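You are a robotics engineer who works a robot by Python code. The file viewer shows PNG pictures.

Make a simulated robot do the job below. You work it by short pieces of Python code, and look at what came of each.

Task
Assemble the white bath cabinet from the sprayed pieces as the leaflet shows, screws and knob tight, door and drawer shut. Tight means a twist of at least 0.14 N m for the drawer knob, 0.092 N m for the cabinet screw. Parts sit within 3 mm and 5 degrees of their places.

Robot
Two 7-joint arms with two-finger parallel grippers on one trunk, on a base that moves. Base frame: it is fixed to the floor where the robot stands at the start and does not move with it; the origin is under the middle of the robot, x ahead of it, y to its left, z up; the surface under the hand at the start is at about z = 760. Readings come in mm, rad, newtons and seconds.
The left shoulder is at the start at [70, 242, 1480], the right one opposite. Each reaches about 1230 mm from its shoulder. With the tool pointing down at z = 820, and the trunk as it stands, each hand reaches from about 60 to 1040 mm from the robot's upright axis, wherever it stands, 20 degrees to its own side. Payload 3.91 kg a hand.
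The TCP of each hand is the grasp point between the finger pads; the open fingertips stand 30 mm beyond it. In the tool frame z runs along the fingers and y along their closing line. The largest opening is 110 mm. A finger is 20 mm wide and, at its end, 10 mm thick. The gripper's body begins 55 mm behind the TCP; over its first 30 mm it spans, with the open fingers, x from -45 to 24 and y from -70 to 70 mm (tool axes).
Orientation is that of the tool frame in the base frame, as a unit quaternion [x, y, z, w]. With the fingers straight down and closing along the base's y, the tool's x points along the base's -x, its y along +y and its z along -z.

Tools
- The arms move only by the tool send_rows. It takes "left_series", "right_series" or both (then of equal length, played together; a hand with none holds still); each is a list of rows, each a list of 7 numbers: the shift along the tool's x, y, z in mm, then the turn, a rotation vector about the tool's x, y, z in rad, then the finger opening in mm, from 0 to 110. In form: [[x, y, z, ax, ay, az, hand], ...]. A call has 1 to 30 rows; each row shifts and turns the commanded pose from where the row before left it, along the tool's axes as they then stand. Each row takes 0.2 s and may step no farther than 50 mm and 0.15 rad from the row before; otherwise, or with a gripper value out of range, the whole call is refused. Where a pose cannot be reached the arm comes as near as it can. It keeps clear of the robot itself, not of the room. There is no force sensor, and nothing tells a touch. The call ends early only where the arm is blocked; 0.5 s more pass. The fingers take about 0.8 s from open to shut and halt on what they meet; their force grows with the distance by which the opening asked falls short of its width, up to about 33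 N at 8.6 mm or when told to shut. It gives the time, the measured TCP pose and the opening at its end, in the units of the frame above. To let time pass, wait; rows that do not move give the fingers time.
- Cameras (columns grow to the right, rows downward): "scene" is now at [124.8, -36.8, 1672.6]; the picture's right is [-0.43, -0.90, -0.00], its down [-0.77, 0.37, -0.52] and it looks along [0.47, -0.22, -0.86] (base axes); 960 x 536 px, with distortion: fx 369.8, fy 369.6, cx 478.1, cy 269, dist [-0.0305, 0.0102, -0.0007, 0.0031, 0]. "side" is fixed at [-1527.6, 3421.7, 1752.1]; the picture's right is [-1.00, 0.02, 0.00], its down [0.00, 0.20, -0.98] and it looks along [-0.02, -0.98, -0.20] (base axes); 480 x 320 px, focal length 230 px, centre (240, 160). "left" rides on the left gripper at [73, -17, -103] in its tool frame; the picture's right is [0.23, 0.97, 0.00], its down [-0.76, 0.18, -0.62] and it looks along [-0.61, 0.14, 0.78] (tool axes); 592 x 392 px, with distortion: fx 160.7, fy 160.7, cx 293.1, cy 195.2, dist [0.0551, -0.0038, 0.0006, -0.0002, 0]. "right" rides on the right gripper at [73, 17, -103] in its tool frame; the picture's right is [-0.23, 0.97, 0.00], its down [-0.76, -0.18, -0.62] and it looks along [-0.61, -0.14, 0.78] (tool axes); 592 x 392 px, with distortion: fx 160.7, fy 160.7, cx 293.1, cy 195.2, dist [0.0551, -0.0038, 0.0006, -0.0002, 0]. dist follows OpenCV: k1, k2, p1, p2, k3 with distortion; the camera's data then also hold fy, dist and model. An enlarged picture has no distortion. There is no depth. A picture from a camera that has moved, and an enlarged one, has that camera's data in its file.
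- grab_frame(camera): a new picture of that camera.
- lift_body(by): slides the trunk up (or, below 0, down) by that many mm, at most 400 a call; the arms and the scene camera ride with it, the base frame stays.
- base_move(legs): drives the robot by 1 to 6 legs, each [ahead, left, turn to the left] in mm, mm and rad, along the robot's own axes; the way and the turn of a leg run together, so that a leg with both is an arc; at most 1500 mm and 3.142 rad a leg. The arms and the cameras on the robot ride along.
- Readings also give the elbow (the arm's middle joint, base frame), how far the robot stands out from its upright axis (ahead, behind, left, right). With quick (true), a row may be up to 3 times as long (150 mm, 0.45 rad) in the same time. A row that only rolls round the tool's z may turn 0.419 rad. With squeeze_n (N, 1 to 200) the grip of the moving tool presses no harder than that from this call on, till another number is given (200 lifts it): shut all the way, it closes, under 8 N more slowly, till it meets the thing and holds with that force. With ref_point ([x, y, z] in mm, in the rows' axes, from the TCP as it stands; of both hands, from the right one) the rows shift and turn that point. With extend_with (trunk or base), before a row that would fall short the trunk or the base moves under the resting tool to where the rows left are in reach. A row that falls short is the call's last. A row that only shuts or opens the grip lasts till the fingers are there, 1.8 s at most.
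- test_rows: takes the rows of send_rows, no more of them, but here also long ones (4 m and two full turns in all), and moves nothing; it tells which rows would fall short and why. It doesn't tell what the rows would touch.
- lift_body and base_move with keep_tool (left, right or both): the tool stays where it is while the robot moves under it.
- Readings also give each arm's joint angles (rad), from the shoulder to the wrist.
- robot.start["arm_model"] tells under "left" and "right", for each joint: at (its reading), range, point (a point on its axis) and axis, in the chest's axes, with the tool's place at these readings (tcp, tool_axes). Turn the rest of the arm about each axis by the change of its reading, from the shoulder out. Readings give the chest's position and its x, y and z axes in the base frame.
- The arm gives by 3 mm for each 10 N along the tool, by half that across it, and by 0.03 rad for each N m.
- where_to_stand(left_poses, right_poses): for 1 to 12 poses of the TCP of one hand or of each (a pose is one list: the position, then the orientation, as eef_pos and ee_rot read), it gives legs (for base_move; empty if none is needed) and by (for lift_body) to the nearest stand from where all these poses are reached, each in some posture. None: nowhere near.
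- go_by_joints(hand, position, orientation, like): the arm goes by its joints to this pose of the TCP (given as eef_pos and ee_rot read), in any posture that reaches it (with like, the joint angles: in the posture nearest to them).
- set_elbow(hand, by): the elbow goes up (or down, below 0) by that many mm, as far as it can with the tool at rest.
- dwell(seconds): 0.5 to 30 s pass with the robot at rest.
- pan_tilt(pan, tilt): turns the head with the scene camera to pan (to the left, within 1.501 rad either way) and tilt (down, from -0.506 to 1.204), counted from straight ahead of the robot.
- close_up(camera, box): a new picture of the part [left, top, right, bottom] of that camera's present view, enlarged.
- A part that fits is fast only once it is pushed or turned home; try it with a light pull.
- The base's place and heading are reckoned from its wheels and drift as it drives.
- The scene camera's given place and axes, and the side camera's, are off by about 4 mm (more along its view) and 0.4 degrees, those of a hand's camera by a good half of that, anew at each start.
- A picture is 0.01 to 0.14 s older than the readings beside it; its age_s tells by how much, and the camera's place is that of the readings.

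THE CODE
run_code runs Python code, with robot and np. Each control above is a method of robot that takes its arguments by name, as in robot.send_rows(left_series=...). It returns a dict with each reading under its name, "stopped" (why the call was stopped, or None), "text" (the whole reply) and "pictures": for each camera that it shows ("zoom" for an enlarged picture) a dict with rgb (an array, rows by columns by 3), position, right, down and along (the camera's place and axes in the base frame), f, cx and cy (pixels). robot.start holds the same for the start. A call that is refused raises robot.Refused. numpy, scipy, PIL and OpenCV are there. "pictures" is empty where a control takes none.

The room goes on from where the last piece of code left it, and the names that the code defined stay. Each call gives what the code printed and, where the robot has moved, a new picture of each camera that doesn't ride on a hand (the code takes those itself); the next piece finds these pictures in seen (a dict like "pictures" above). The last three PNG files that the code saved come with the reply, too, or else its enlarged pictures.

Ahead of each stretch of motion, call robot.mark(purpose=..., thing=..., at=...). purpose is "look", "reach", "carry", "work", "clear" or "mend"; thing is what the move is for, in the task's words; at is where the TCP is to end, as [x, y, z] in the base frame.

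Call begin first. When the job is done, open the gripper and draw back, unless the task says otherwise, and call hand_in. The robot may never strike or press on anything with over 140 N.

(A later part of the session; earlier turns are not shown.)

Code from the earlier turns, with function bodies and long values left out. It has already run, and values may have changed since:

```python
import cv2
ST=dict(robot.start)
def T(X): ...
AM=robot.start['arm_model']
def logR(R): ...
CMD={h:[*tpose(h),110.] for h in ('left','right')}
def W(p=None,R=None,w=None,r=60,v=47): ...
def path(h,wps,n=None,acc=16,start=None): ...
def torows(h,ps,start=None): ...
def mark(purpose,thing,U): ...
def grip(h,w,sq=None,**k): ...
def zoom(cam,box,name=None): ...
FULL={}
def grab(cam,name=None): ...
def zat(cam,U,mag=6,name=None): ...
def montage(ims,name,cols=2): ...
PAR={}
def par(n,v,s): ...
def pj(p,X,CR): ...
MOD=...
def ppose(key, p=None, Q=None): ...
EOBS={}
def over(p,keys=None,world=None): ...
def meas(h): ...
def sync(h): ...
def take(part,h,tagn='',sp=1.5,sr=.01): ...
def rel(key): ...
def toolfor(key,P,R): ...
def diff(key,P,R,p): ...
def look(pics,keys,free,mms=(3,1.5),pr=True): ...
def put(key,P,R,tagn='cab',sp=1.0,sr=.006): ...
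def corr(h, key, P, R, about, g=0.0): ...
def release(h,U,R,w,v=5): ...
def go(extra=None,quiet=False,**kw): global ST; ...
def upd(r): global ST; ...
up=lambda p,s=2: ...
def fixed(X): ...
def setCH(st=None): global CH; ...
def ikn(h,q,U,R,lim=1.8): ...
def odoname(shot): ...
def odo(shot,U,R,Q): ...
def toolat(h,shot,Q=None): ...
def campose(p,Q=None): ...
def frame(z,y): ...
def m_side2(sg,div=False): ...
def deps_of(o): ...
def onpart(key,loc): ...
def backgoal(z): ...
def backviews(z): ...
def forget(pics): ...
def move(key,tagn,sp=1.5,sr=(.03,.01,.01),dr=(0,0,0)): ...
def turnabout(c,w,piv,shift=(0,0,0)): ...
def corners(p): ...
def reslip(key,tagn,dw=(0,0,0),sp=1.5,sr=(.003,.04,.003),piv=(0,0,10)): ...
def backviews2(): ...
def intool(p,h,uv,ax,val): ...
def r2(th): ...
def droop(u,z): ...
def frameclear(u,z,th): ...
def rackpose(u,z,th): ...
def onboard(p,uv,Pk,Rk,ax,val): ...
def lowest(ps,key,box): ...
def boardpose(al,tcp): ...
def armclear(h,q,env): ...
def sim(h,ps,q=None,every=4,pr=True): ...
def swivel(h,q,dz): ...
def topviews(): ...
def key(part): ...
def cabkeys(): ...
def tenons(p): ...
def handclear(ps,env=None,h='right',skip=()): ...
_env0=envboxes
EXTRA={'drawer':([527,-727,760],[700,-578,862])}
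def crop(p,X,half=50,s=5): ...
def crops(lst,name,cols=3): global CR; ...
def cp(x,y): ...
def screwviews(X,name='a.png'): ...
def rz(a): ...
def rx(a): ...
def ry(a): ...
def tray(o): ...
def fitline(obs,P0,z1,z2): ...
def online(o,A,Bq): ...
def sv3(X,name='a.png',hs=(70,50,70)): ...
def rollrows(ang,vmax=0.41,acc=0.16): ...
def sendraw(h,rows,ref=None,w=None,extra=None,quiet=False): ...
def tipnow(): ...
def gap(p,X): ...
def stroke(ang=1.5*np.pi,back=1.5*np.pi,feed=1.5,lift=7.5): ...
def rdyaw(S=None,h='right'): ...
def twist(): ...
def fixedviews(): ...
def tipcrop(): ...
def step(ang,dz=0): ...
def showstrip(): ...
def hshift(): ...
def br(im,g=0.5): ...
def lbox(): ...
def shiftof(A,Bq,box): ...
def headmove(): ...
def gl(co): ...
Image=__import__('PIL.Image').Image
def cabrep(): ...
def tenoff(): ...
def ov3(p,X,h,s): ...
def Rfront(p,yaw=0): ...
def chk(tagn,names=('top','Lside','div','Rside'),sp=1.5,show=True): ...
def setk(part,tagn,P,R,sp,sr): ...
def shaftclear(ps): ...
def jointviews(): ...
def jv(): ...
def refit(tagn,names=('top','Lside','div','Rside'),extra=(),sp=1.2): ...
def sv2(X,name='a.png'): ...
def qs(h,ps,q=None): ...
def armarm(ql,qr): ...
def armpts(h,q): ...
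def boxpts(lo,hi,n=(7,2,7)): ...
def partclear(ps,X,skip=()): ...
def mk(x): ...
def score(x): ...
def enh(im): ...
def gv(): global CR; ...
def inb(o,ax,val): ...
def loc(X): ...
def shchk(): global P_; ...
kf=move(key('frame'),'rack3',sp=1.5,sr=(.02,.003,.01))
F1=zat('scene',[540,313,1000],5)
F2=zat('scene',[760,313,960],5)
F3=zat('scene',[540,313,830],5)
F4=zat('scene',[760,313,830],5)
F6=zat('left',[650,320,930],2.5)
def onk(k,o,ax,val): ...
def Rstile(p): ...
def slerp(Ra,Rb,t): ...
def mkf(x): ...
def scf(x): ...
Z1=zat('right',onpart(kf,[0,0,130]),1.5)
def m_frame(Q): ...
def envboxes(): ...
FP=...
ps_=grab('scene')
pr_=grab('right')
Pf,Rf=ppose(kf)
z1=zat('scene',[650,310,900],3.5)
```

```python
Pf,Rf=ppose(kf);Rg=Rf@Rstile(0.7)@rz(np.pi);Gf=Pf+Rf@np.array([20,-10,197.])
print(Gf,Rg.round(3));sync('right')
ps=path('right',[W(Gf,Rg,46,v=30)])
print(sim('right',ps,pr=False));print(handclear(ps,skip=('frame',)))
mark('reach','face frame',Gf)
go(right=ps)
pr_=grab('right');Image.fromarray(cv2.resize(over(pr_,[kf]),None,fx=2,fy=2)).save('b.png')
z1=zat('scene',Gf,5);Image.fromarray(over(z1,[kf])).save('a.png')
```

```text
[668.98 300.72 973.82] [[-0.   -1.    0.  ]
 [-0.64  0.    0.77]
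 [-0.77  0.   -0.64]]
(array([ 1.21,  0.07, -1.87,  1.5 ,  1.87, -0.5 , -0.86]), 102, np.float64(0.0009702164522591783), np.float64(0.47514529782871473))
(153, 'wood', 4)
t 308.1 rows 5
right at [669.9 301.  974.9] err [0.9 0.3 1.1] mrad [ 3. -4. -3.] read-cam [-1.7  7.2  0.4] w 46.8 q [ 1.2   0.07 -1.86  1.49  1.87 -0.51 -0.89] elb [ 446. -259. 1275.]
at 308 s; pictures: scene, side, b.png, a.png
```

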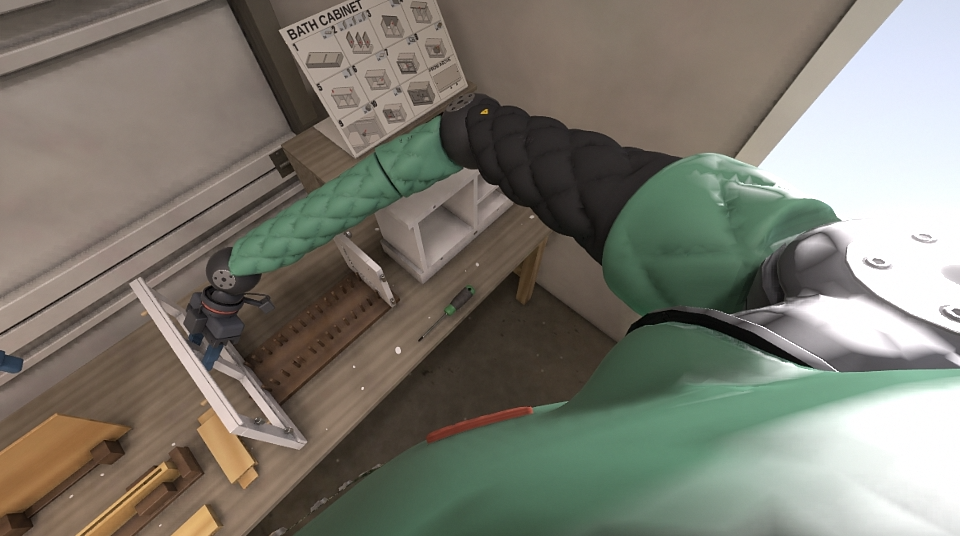

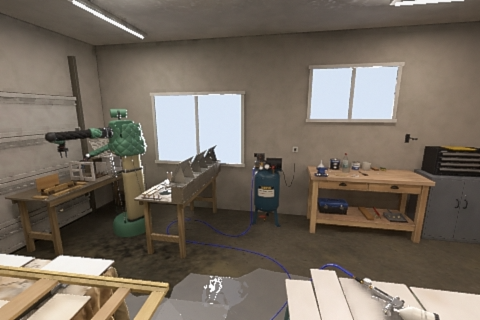

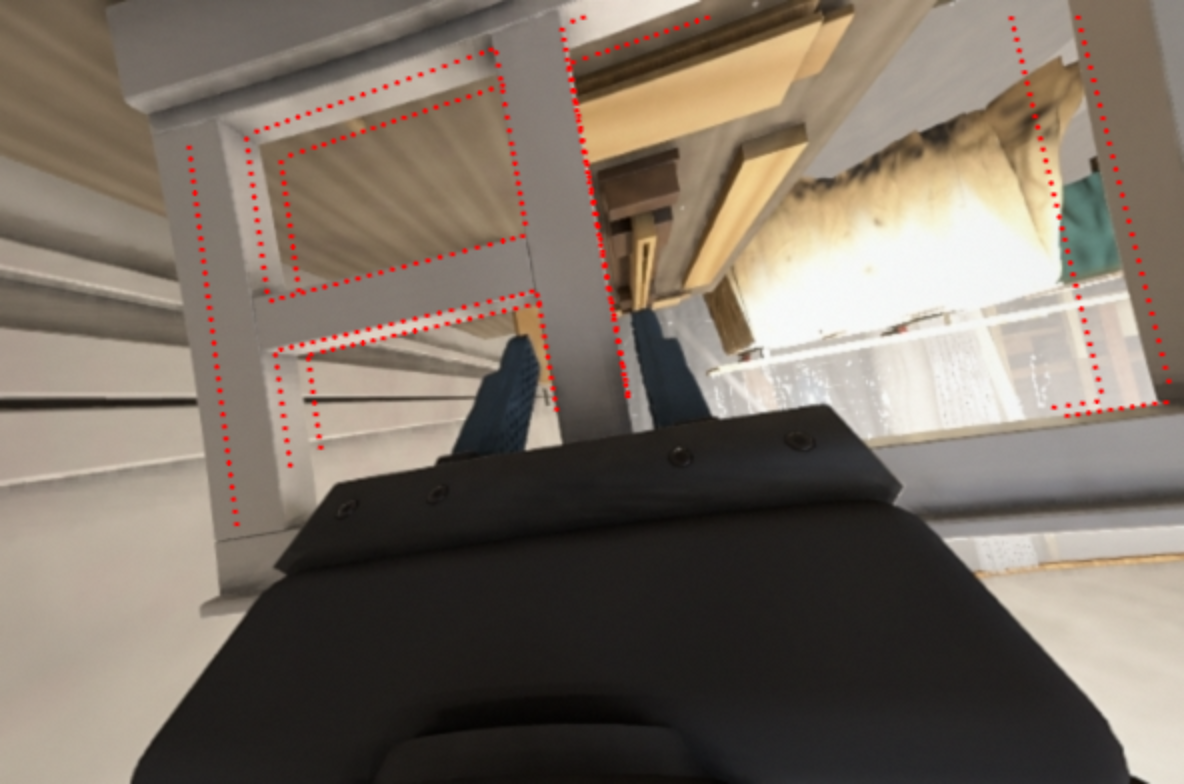

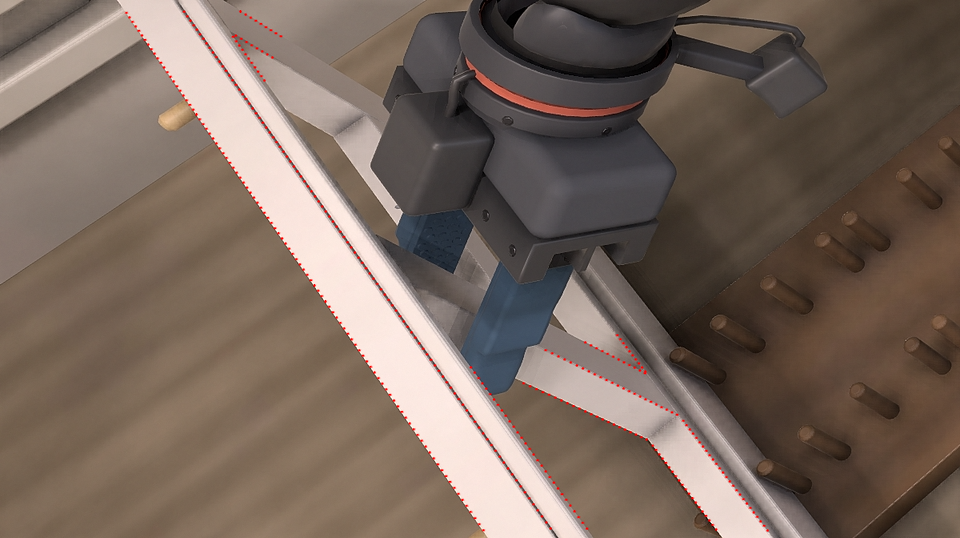

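```python
grip('right',0,sq=200)
kfh=take('frame','right')
def framepics():
    return [zat('scene',onpart(key('frame'),X_,FULL['right'])[0] if False else (ppose(key('frame'),FULL['right'])[0]+ppose(key('frame'),FULL['right'])[1]@np.array(X_,float)),m) for X_,m in (([-150,0,200],5),([150,0,200],5),([-150,0,60],5))]
grab('right');P_=framepics()+[zoom('right',[0,0,296,260]),zoom('right',[296,0,592,260])]
look(P_,[kfh],[kfh],mms=(3,1.5,0.8))
print(rel(kfh));print(ppose(kfh,FULL['right']))
montage([over(p,[kfh]) for p in (P_[0],P_[1],P_[3],P_[4])],'a.png',2)
```

```text
t 309.0 rows 1
right at [669.4 301.4 975. ] err [0.4 0.7 1.2] mrad [ 4. -1. -0.] read-cam [-2.9  7.7  0.3] w 29.8 q [ 1.2   0.07 -1.86  1.49  1.88 -0.52 -0.89] elb [ 445. -257. 1274.]
n 472 median 0.25 >3: 0.0
(array([144.88,  19.86, 134.26]), array([[ 0.  , -0.64, -0.77],
       [-1.  ,  0.  , -0.  ],
       [ 0.  ,  0.77, -0.64]]))
(array([649.46, 311.25, 777.69]), array([[ 1., -0.,  0.],
       [ 0.,  1., -0.],
       [-0.,  0.,  1.]]))
at 309 s; pictures: scene, side, a.png
```

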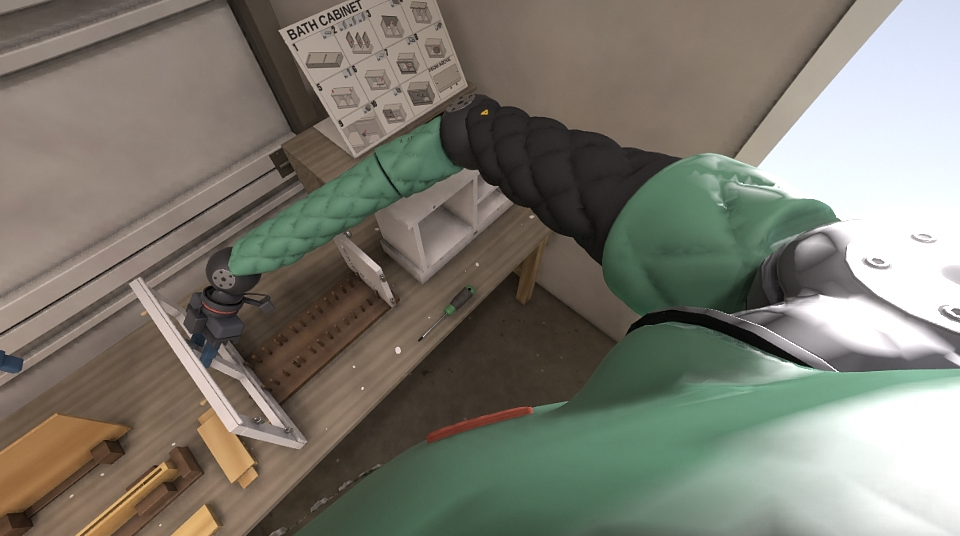

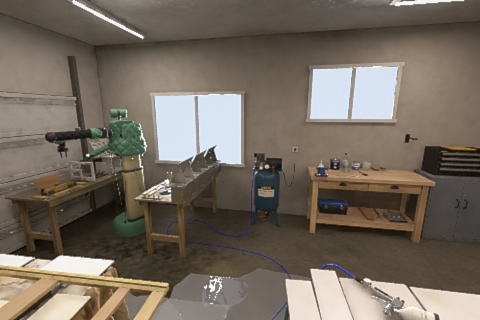

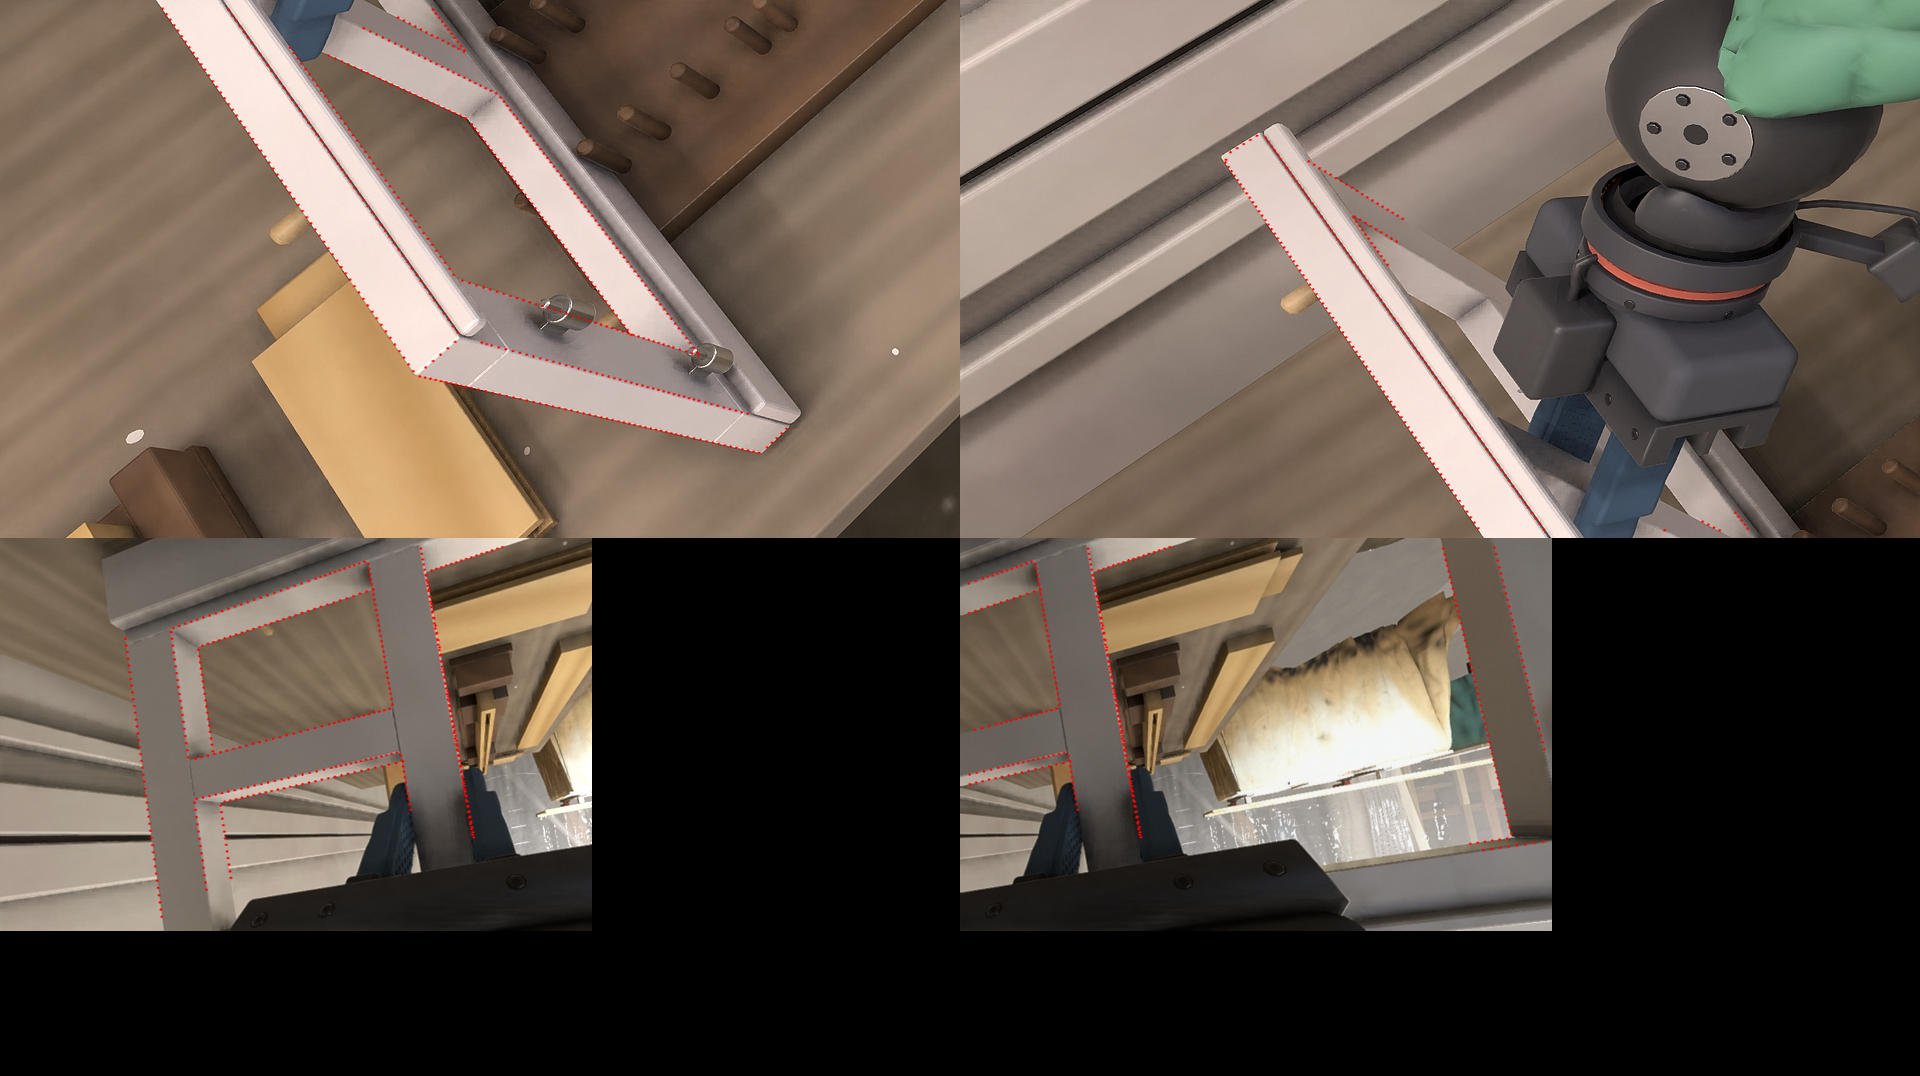

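```python
Pb,Rb=ppose(key('base'));print(Pb,logR(Rb))
RF=Rb@rz(-np.pi/2)
# frame origin when home: back face on the base's front, dowels on the holes
PF=Pb+Rb@np.array([-8,0,-50.0])
Ut,Rt=toolfor(kfh,PF,RF);print(Ut,Rt.round(3))
p_,r_=rel(kfh)
Xl=np.concatenate([boxpts([-200,-14,0],[200,8,268]) if True else 0, np.array([[x,21,z] for x in(-120,120) for z in (42,260)]),np.array([[-183,-30,z] for z in (80,100,190,215)])])
print(Xl.shape)
Xfr=Xl@r_.T+p_
U0,R0_=sync('right')
pre=Ut+Rb@np.array([-27,0,6.])
wps=[W(U0+[0,0,58],None,v=22,r=15),W([560,255,1045],rz(-0.55)@Rg,r=80,v=44),W([450,150,1045],rz(-1.3)@Rg,r=80,v=44),W([432,-80,1030],Rt,r=80,v=46),W([440,-350,1020],Rt,r=60,v=44),W(pre+[-5,0,35],Rt,r=25,v=25),W(pre,Rt,v=12)]
ps=path('right',wps)
print(len(ps));sim('right',ps,every=4)
print(partclear(ps[4:],Xfr,skip=('frame',)));print(handclear(ps,skip=('frame',)))
for i in range(0,len(ps),2): print(i,ps[i][0].round(),partclear([ps[i]],Xfr,skip=('frame',)))
print([e[0] for e in envboxes()])
```

```text
[ 555.99 -357.74  812.34] [-0. -0. -0.]
[ 537.5  -377.17  959.62] [[-0.64  0.01  0.77]
 [ 0.    1.   -0.01]
 [-0.77 -0.   -0.64]]
(106, 3)
32
3 [ 654.  294. 1035.] [ 1.36  0.1  -1.94  1.65  1.77 -0.38 -0.57] elb [ 465. -280. 1351.] wr [ 633.  152. 1163.] (170, 'fore-top@s9') 
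7 [ 567.  255. 1044.] [ 1.1   0.28 -1.76  2.    0.59 -0.69  0.59] elb [ 376. -352. 1235.] wr [ 486.  132. 1173.] (145, 'fore-top@s9') 
11 [ 498.  196. 1045.] [ 0.83  0.39 -1.63  2.22  0.14 -1.13  0.94] elb [ 270. -372. 1132.] wr [ 369.  117. 1174.] (197, 'fore-top@s9') 
15 [ 446.   94. 1041.] [ 0.68  0.54 -1.58  2.37 -0.11 -1.39  1.16] elb [ 173. -413. 1104.] wr [ 295.   68. 1170.] (231, 'upper-win') 
19 [ 434.  -73. 1031.] [ 0.66  0.87 -1.51  2.42 -0.12 -1.25  1.28] elb [  58. -521. 1184.] wr [ 280.  -73. 1160.] (119, 'upper-win') 
23 [ 437. -244. 1024.] [ 0.71  1.18 -1.46  2.34 -0.03 -0.88  1.3 ] elb [ -47. -585. 1304.] wr [ 282. -240. 1153.] (55, 'upper-win') 
27 [ 482. -367. 1008.] [ 0.79  1.26 -1.46  2.13  0.11 -0.6   1.22] elb [ -64. -596. 1344.] wr [ 327. -363. 1136.] (44, 'upper-win') 
31 [ 511. -377.  966.] [ 0.77  1.19 -1.46  2.02  0.09 -0.56  1.23] elb [ -38. -589. 1315.] wr [ 356. -373. 1094.] (51, 'upper-win') 
right min clearance (44, 'upper-win') max err 0.001 limit margin 0.09
(6, 'table', 27)
(15, 'div@s9', 31)
0 [669. 301. 983.] (23, 'table', 0)
2 [ 669.  301. 1025.] (65, 'table', 0)
4 [ 632.  285. 1037.] (77, 'table', 0)
6 [ 588.  266. 1042.] (82, 'table', 0)
8 [ 548.  242. 1045.] (85, 'table', 0)
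10 [ 514.  211. 1045.] (85, 'table', 0)
12 [ 481.  180. 1045.] (68, 'door@rack2', 0)
14 [ 454.  131. 1043.] (39, 'door@rack2', 0)
16 [ 442.   53. 1039.] (70, 'door@rack2', 0)
18 [ 436.  -30. 1033.] (74, 'table', 0)
20 [ 434. -116. 1029.] (70, 'table', 0)
22 [ 436. -202. 1025.] (66, 'table', 0)
24 [ 438. -287. 1022.] (63, 'table', 0)
26 [ 461. -352. 1014.] (55, 'table', 0)
28 [ 500. -374.  998.] (25, 'drawer', 0)
30 [ 509. -377.  973.] (13, 'table', 0)
['wall', 'win', 'table', 'riser', 'leaflet', 'wood', 'base@0', 'Lside@s9', 'div@s9', 'Rside@s9', 'back@s1', 'top@s9', 'shelf@cab', 'door@rack2', 'drawer']
at 309 s; pictures: none, as the robot has not moved
```

```python
print(np.array(AM['right']['range']).round(2))
wps=[W(U0+[0,0,58],None,v=22,r=15),W([570,260,1045],rz(-0.7)@Rg,r=90,v=46),W([474,165,1045],rz(-1.5)@Rg,r=70,v=46),W([468,-80,1035],Rt,r=80,v=46),W([478,-372,1020],Rt,r=50,v=44),W(pre+[-6,0,25],Rt,r=20,v=22),W(pre,Rt,v=12)]
ps=path('right',wps)
print(len(ps));sim('right',ps,every=4)
print(partclear(ps[4:],Xfr,skip=('frame','table')));print(handclear(ps,skip=('frame',)))
for i in range(10,len(ps),1): print(i,ps[i][0].round(),partclear([ps[i]],Xfr,skip=('frame','table')))
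print(T(ST['left_elbow']))
r=robot.test_rows(right_series=torows('right',ps[:30]));print(r['text'][:600])
```

```text
[[-1.15  2.97]
 [-0.4   2.57]
 [-2.57  2.57]
 [ 0.03  2.51]
 [-2.86  2.86]
 [-2.01  2.01]
 [-3.    3.  ]]
31
3 [ 656.  296. 1035.] [ 1.36  0.09 -1.95  1.65  1.76 -0.37 -0.55] elb [ 467. -278. 1354.] wr [ 634.  153. 1163.] (172, 'fore-top@s9') 
7 [ 585.  265. 1043.] [ 1.06  0.26 -1.71  1.97  0.54 -0.76  0.63] elb [ 373. -336. 1213.] wr [ 494.  148. 1172.] (137, 'fore-top@s9') 
11 [ 522.  212. 1045.] [ 0.79  0.32 -1.59  2.17  0.08 -1.24  1.01] elb [ 280. -336. 1112.] wr [ 383.  150. 1174.] (186, 'fore-top@s9') 
15 [ 473.  114. 1043.] [ 0.66  0.44 -1.55  2.3  -0.15 -1.53  1.22] elb [ 198. -369. 1082.] wr [ 319.  109. 1172.] (243, 'fore-top@s9') 
19 [ 469.  -65. 1035.] [ 0.69  0.81 -1.48  2.37 -0.07 -1.27  1.26] elb [  87. -508. 1175.] wr [ 314.  -62. 1164.] (132, 'upper-win') 
23 [ 473. -239. 1027.] [ 0.74  1.12 -1.44  2.3   0.04 -0.89  1.26] elb [ -19. -580. 1288.] wr [ 319. -235. 1155.] (60, 'upper-win') 
27 [ 495. -375. 1001.] [ 0.79  1.24 -1.44  2.1   0.14 -0.59  1.19] elb [ -57. -595. 1336.] wr [ 341. -371. 1129.] (45, 'upper-win') 
30 [ 511. -377.  966.] [ 0.76  1.19 -1.43  2.02  0.09 -0.56  1.21] elb [ -40. -588. 1313.] wr [ 356. -373. 1094.] (52, 'upper-win') 
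right min clearance (44, 'upper-win') max err 0.001 limit margin 0.14
(13, 'top@s9', 26)
(15, 'div@s9', 30)
10 [ 537.  227. 1045.] (61, 'wood', 0)
11 [ 522.  212. 1045.] (64, 'wood', 0)
12 [ 507.  197. 1045.] (70, 'wood', 0)
13 [ 492.  182. 1045.] (60, 'door@rack2', 0)
14 [ 480.  154. 1044.] (48, 'door@rack2', 0)
15 [ 473.  114. 1043.] (56, 'door@rack2', 0)
16 [ 472.   69. 1041.] (55, 'door@rack2', 0)
17 [ 471.   24. 1039.] (54, 'door@rack2', 0)
18 [ 470.  -21. 1037.] (65, 'top@s9', 0)
19 [ 469.  -65. 1035.] (56, 'Lside@s9', 0)
20 [ 469. -109. 1033.] (61, 'Lside@s9', 0)
21 [ 471. -153. 1031.] (66, 'door@rack2', 0)
22 [ 472. -196. 1029.] (54, 'door@rack2', 0)
23 [ 473. -239. 1027.] (59, 'div@s9', 0)
24 [ 475. -282. 1025.] (49, 'div@s9', 0)
25 [ 476. -325. 1022.] (48, 'Lside@s9', 0)
26 [ 482. -361. 1016.] (46, 'drawer', 0)
27 [ 495. -375. 1001.] (26, 'drawer', 0)
28 [ 505. -377.  985.] (21, 'drawer', 0)
29 [ 509. -377.  973.] (16, 'top@s9', 0)
30 [ 511. -377.  966.] (13, 'top@s9', 0)
[ 395.04  863.12 1471.9 ]
every row is in reach
at 309 s; pictures: scene, side
```

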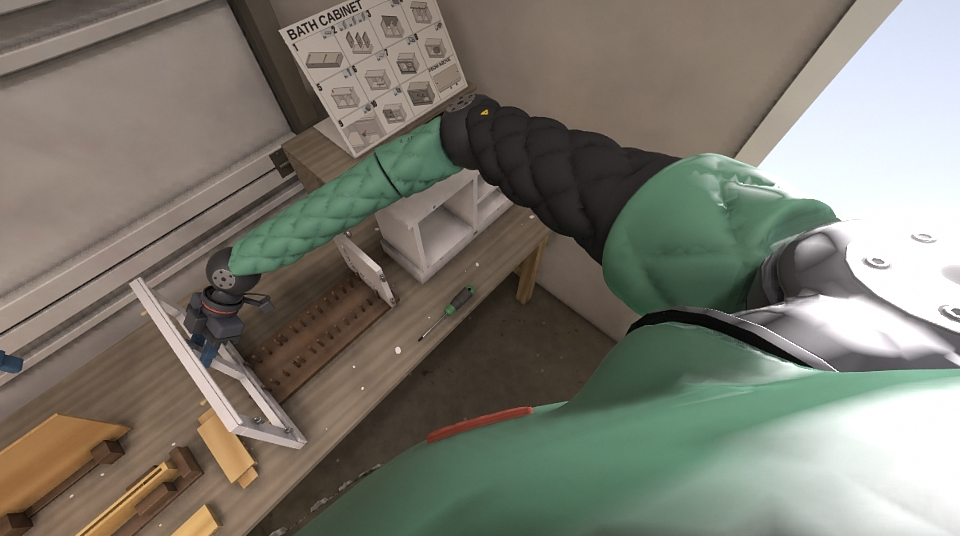

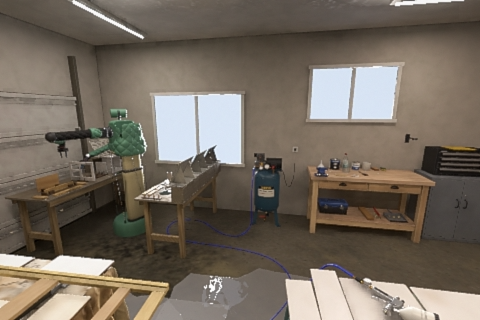

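```python
pre=Ut+Rb@np.array([-32,0,12.])
wps=[W(U0+[0,0,58],None,v=20,r=12),W([570,260,1045],rz(-0.7)@Rg,r=90,v=46),W([474,165,1045],rz(-1.5)@Rg,r=70,v=46),W([468,-80,1035],Rt,r=80,v=46),W([480,-372,1020],Rt,r=50,v=44),W(pre,Rt,v=20)]
ps=path('right',wps);print(len(ps))
mark('carry','face frame',Ut)
go(right=ps)
grab('right');P_=[zat('scene',X_,5) for X_ in ([540,-200,980],[540,-500,980],[540,-200,820])]+[zoom('right',[0,0,296,260]),zoom('right',[296,0,592,260])]
kfh=reslip(kfh,'b',sp=1.0,sr=(.003,.02,.003))
look(P_,[kfh],[kfh],mms=(4,2,0.8))
diff(kfh,PF,RF,FULL['right'])
montage([over(p,[kfh]) for p in (P_[0],P_[1],P_[3],P_[4])],'a.png',2)
```

```text
30
t 315.7 rows 30
right at [ 506.3 -376.9  975.7] err [0.8 0.1 4.1] mrad [-11.  -6.  -1.] read-cam [ 9.   5.2 -0.5] w 29.9 q [ 0.72  1.17 -1.38  2.02  0.13 -0.57  1.14] elb [ -41. -587. 1299.]
n 447 median 0.31 >3: 0.0
part - goal [  2.74 -29.9   15.3 ] mrad [  6.7 -14.4   2.1]
at 316 s; pictures: scene, side, a.png
```

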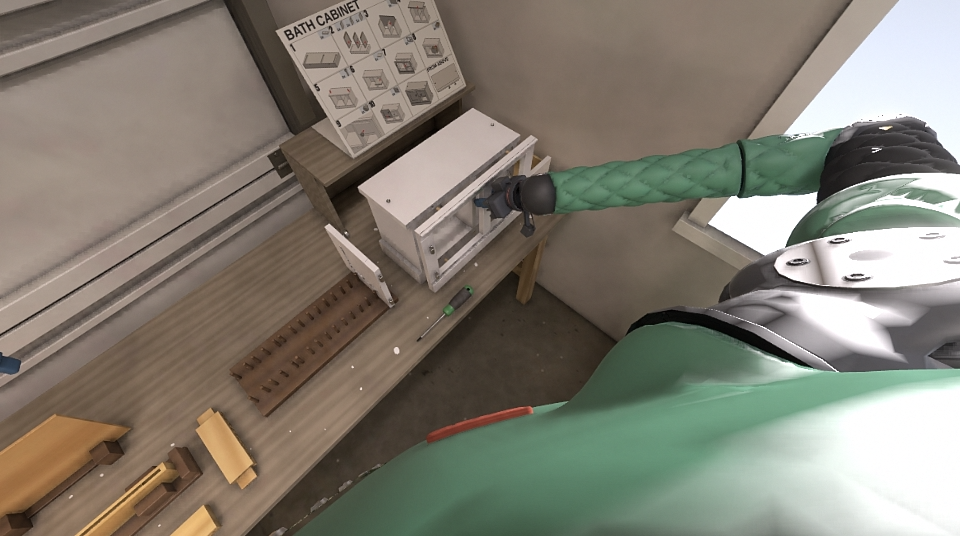

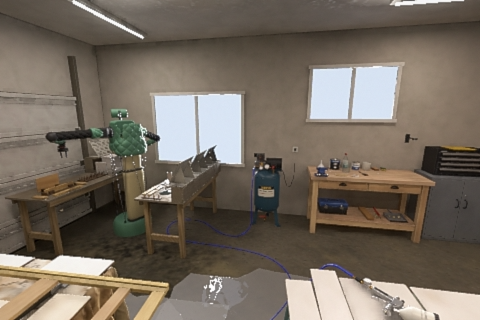

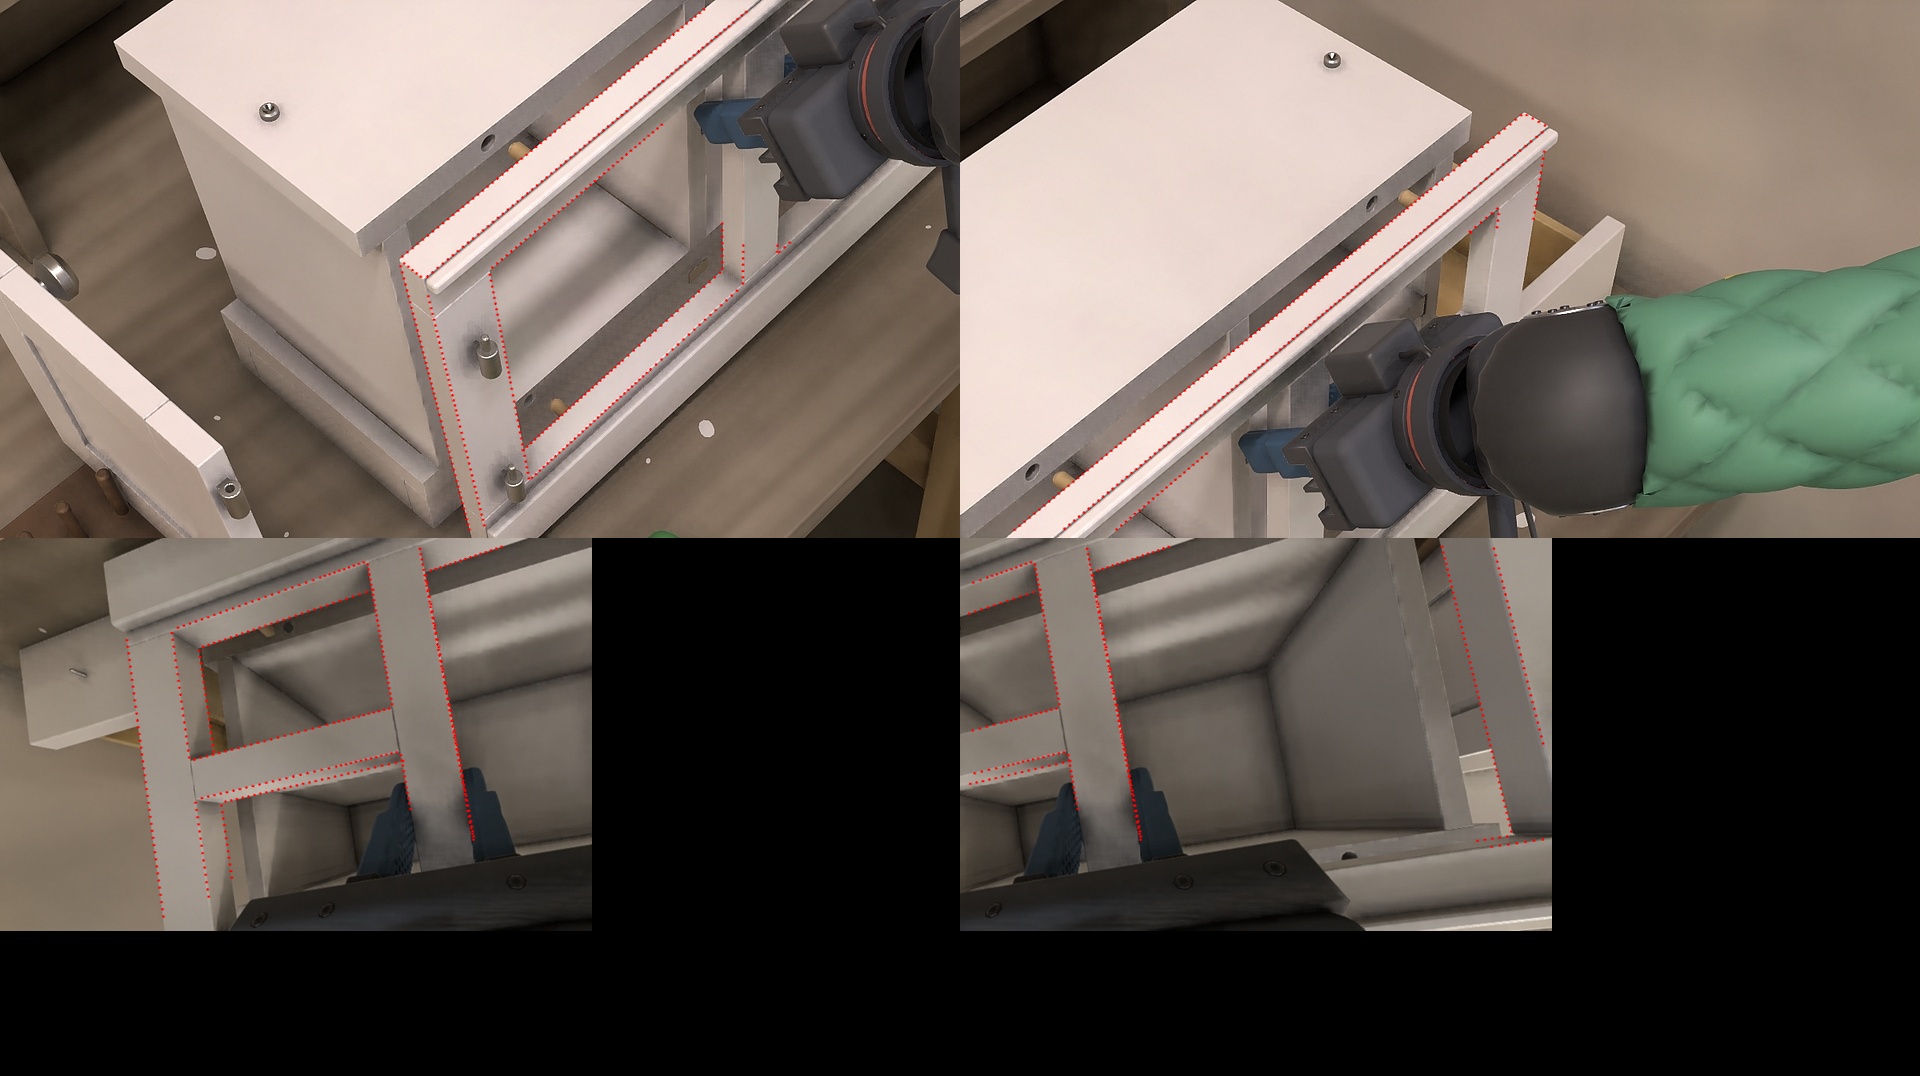

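```python
Pc,Rc=ppose(kfh,FULL['right'])
def fl(x): return Pc+Rc@np.array(x,float)
D=[[-120,21,260],[120,21,260],[-120,21,42],[120,21,42]]
za=zat('scene',fl(D[0]),6);zb=zat('scene',fl(D[1]),6);zc=zat('scene',fl(D[2]),6);zd=zat('right',fl(D[3]),6)
def dot(p,X,im,c):
    q=pj(p,np.array(X,float),campose(p))[0];return q
ims=[]
lst=[(za,fl(D[0])+[8,0,-5],60,5),(zb,fl(D[1])+[8,0,-5],60,5),(zc,fl(D[2])+[8,0,-5],60,5),(zd,fl(D[3])+[8,0,-5],60,5)]
o=[crop(*a) for a in lst]
H_=[[0,120,210.2],[0,-120,210.2],[0,120,-7.6],[0,-120,-7.6]]
for (im,(p,x0,y0,s)),d,h_ in zip(o,D,H_):
    im=np.ascontiguousarray(im)
    for a in np.linspace(0,2*np.pi,24,endpoint=False):
        for X,c in ((fl(np.array(d)+[4*np.cos(a),-2,4*np.sin(a)]),(255,0,0)),(fl(np.array(d)+[4*np.cos(a),-13,4*np.sin(a)]),(255,0,255)),(Pb+Rb@(np.array(h_)+[0,4.5*np.cos(a),4.5*np.sin(a)]),(0,255,0))):
            q=(pj(p,X,campose(p))[0]-[x0,y0]+.5)*s-.5;cv2.circle(im,tuple(q.round().astype(int)),1,c,-1)
    ims.append(im)
montage(ims,'a.png',2)
```

```text
at 316 s; pictures: a.png
```

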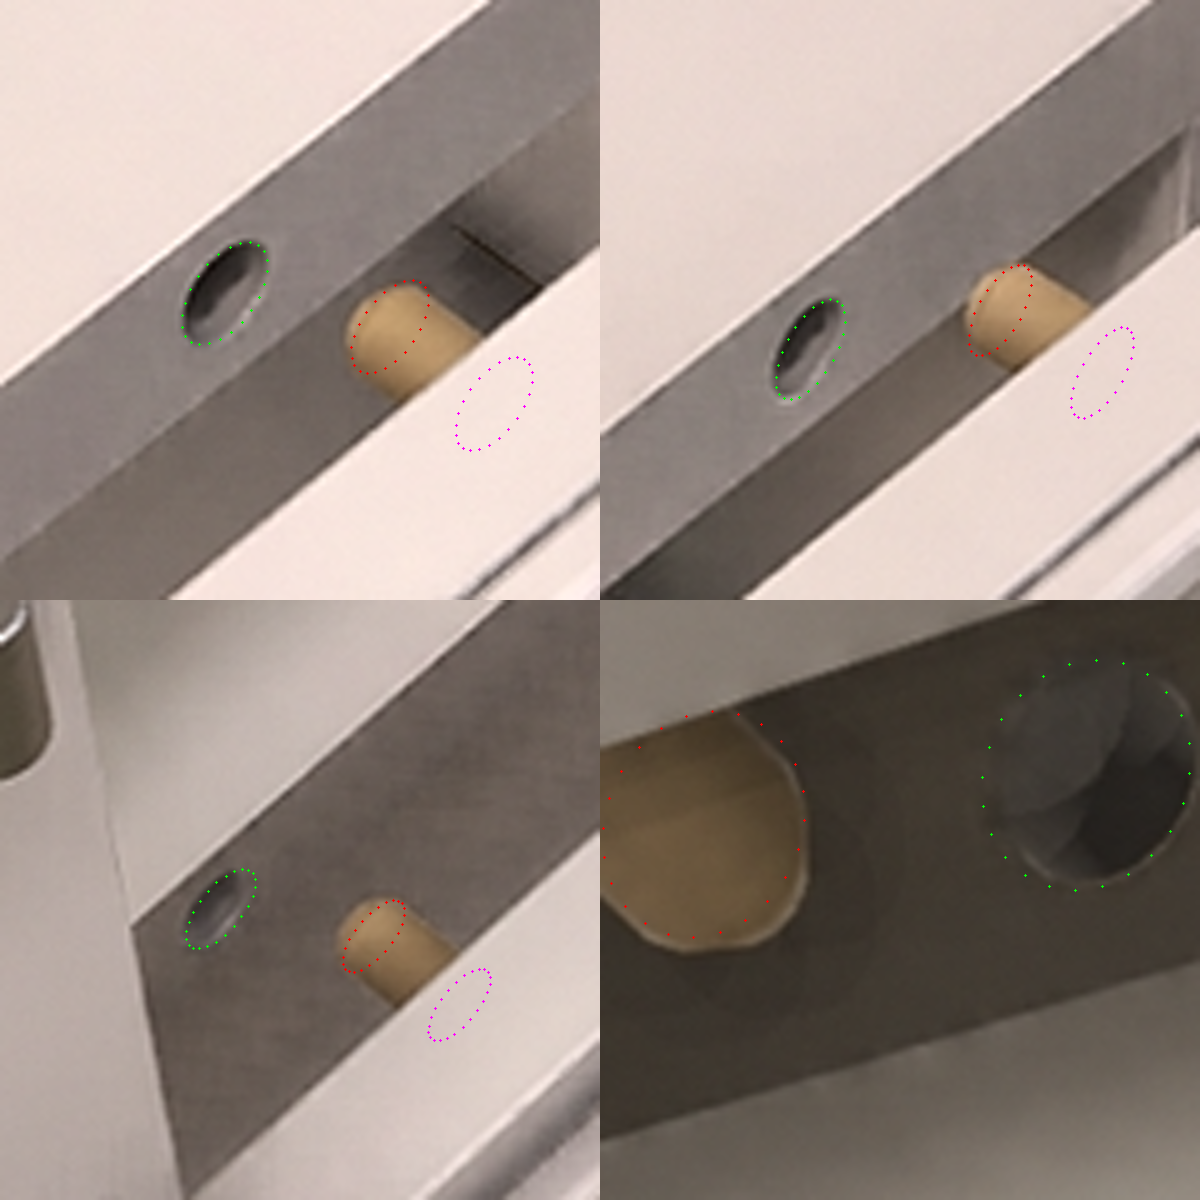

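```python
U1,R1=corr('right',kfh,PF+Rb@np.array([-16.5,0,1.2]),RF,[0,8,150],g=1.0)
ps=path('right',[W(U1,R1,v=8)],n=4);go(right=ps)
def fchk(tagn,show=True):
    global kfh,P_
    grab('right');P_=[zat('scene',X_,6) for X_ in ([550,-225,1000],[550,-490,1000],[540,-215,830])]+[zoom('right',[0,0,296,260]),zoom('right',[296,0,592,260])]
    kfh=reslip(kfh,tagn,sp=0.7,sr=(.002,.01,.002))
    look(P_,[kfh],[kfh],mms=(2,1.2,0.7));diff(kfh,PF,RF,FULL['right'])
    Pc,Rc=ppose(kfh,FULL['right']);Pb,Rb=ppose(key('base'))
    for d,h_ in zip(D,H_): print('dowel tip - hole',((Pc+Rc@np.array(d,float)-Pb)@Rb-h_).round(1))
    if show: dshow()
def dshow(extra=()):
    Pc,Rc=ppose(kfh,FULL['right']);Pb,Rb=ppose(key('base'));fl=lambda x:Pc+Rc@np.array(x,float)
    zd=zat('right',Pb+Rb@np.array(H_[3]),5)
    o=[crop(p,Pb+Rb@(np.array(h_)+[-6,0,0]),hf,s) for p,h_,hf,s in zip((P_[0],P_[1],P_[2],zd),H_,(60,60,60,150),(5,5,5,2))];ims=[]
    for (im,(p,x0,y0,s)),d,h_ in zip(o,D,H_):
        im=np.ascontiguousarray(im)
        for a in np.linspace(0,2*np.pi,24,endpoint=False):
            for X,c in ((fl(np.array(d)+[4*np.cos(a),-2,4*np.sin(a)]),(255,0,0)),(Pb+Rb@(np.array(h_)+[0,4.5*np.cos(a),4.5*np.sin(a)]),(0,255,0))):
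                q=(pj(p,X,campose(p))[0]-[x0,y0]+.5)*s-.5;cv2.circle(im,tuple(q.round().astype(int)),1,c,-1)
        ims.append(im)
    montage(ims,'a.png',2)
fchk('c')
```

```text
t 316.9 rows 4
right at [ 519.5 -376.4  962.5] err [-1.1  0.6  1.2] mrad [4. 1. 3.] read-cam [ 8.8  4.9 -0.7] w 29.9 q [ 0.73  1.14 -1.38  1.98  0.15 -0.55  1.13] elb [ -26. -585. 1293.]
n 439 median 0.32 >3: 0.0
part - goal [ -1.11 -17.67   2.33] mrad [0.6 3.9 2.5]
dowel tip - hole [-5.1  0.1  2.6]
dowel tip - hole [-4.5  0.1  1.7]
dowel tip - hole [-5.   1.   2.4]
dowel tip - hole [-4.4  1.   1.5]
at 317 s; pictures: scene, side, a.png
```

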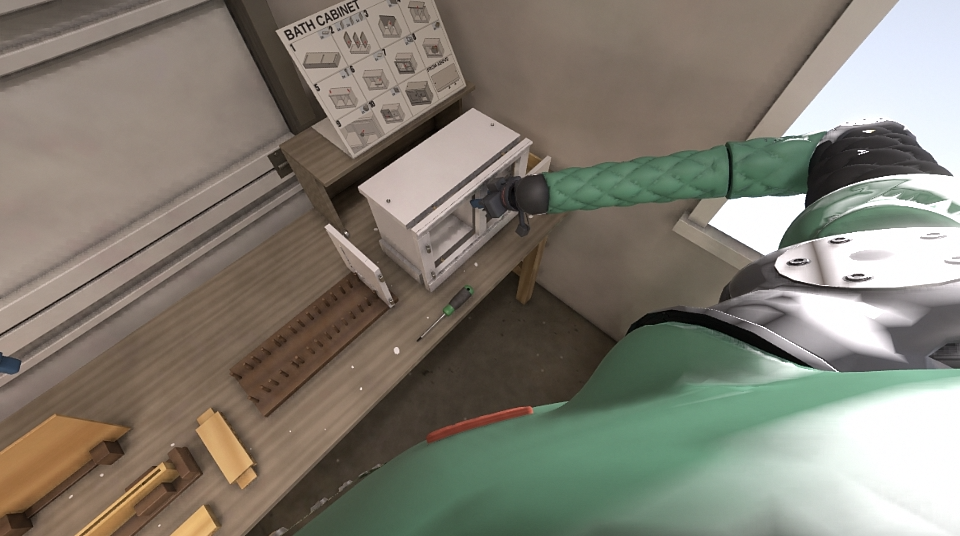

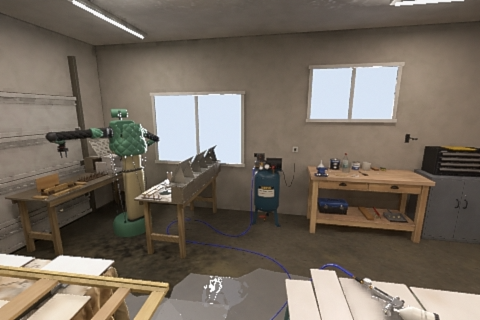

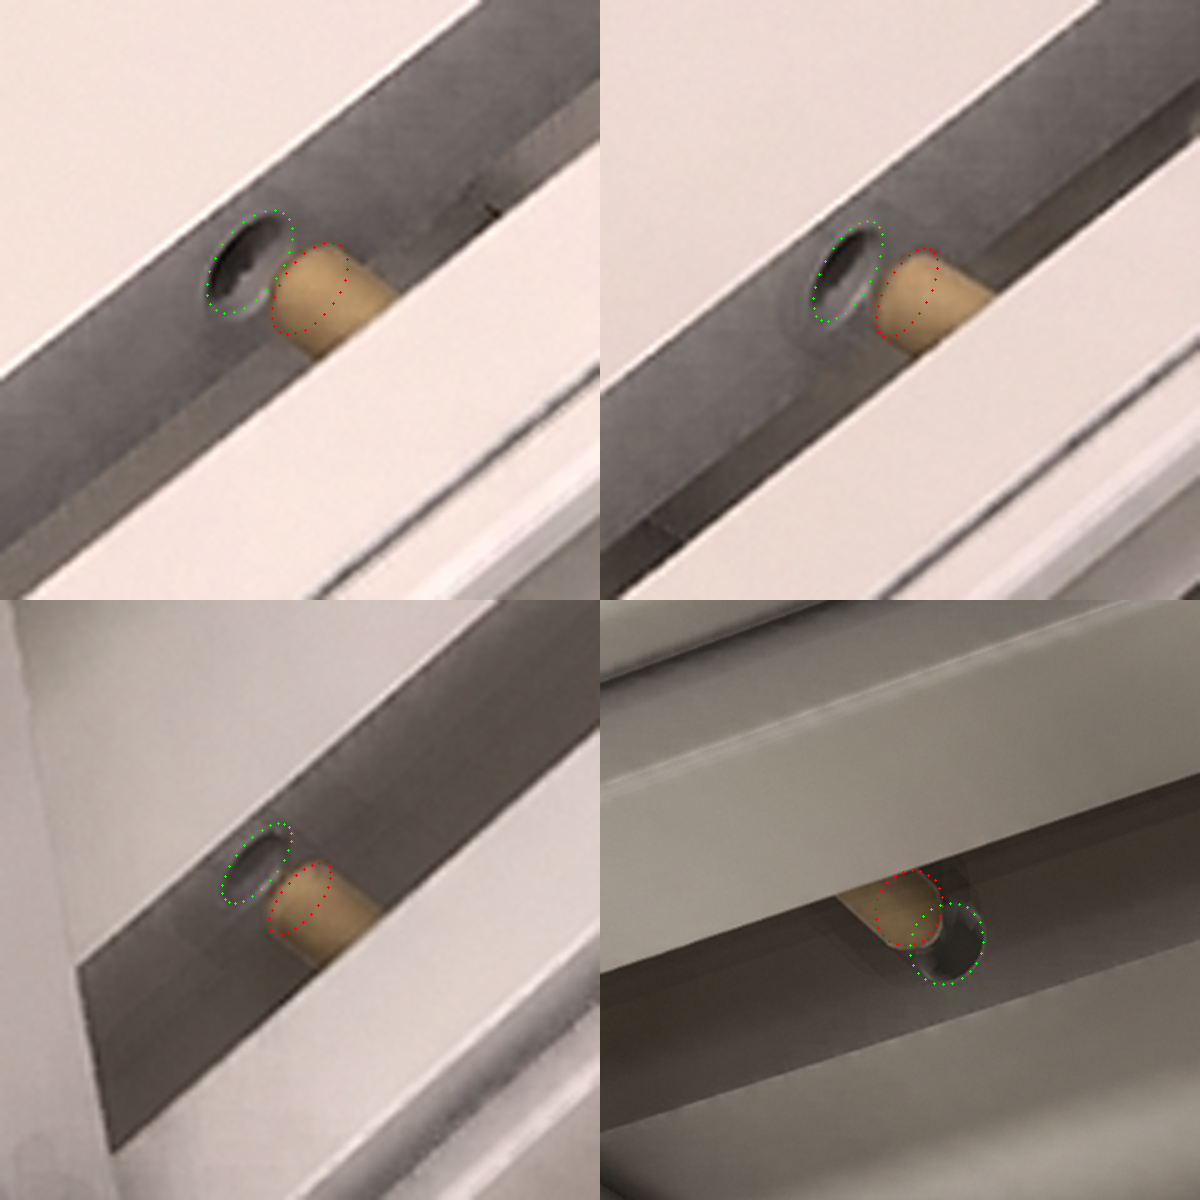

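```python
mark('work','face frame',Ut)
U1,R1=corr('right',kfh,PF+Rb@np.array([-14.0,0,0.2]),RF,[0,8,150],g=0.6)
ps=path('right',[W(U1,R1,v=3,r=1),W(U1+Rb@[7.5,0,0],R1,v=3)]);go(right=ps)
fchk('d')
```

```text
t 318.2 rows 5
right at [ 531.8 -377.4  959.6] err [ 1.1 -0.3 -0.8] mrad [2. 1. 1.] read-cam [ 9.   6.2 -0.1] w 29.9 q [ 0.74  1.12 -1.38  1.96  0.17 -0.55  1.12] elb [ -16. -582. 1288.]
n 446 median 0.29 >3: 0.0
part - goal [-0.   -5.93 -0.6 ] mrad [-1.4  2.9  2.2]
dowel tip - hole [ 7.2 -0.7 -0.5]
dowel tip - hole [ 7.7 -0.7 -1.2]
dowel tip - hole [ 6.9 -0.1 -0.7]
dowel tip - hole [ 7.4 -0.1 -1.4]
at 318 s; pictures: scene, side, a.png
```

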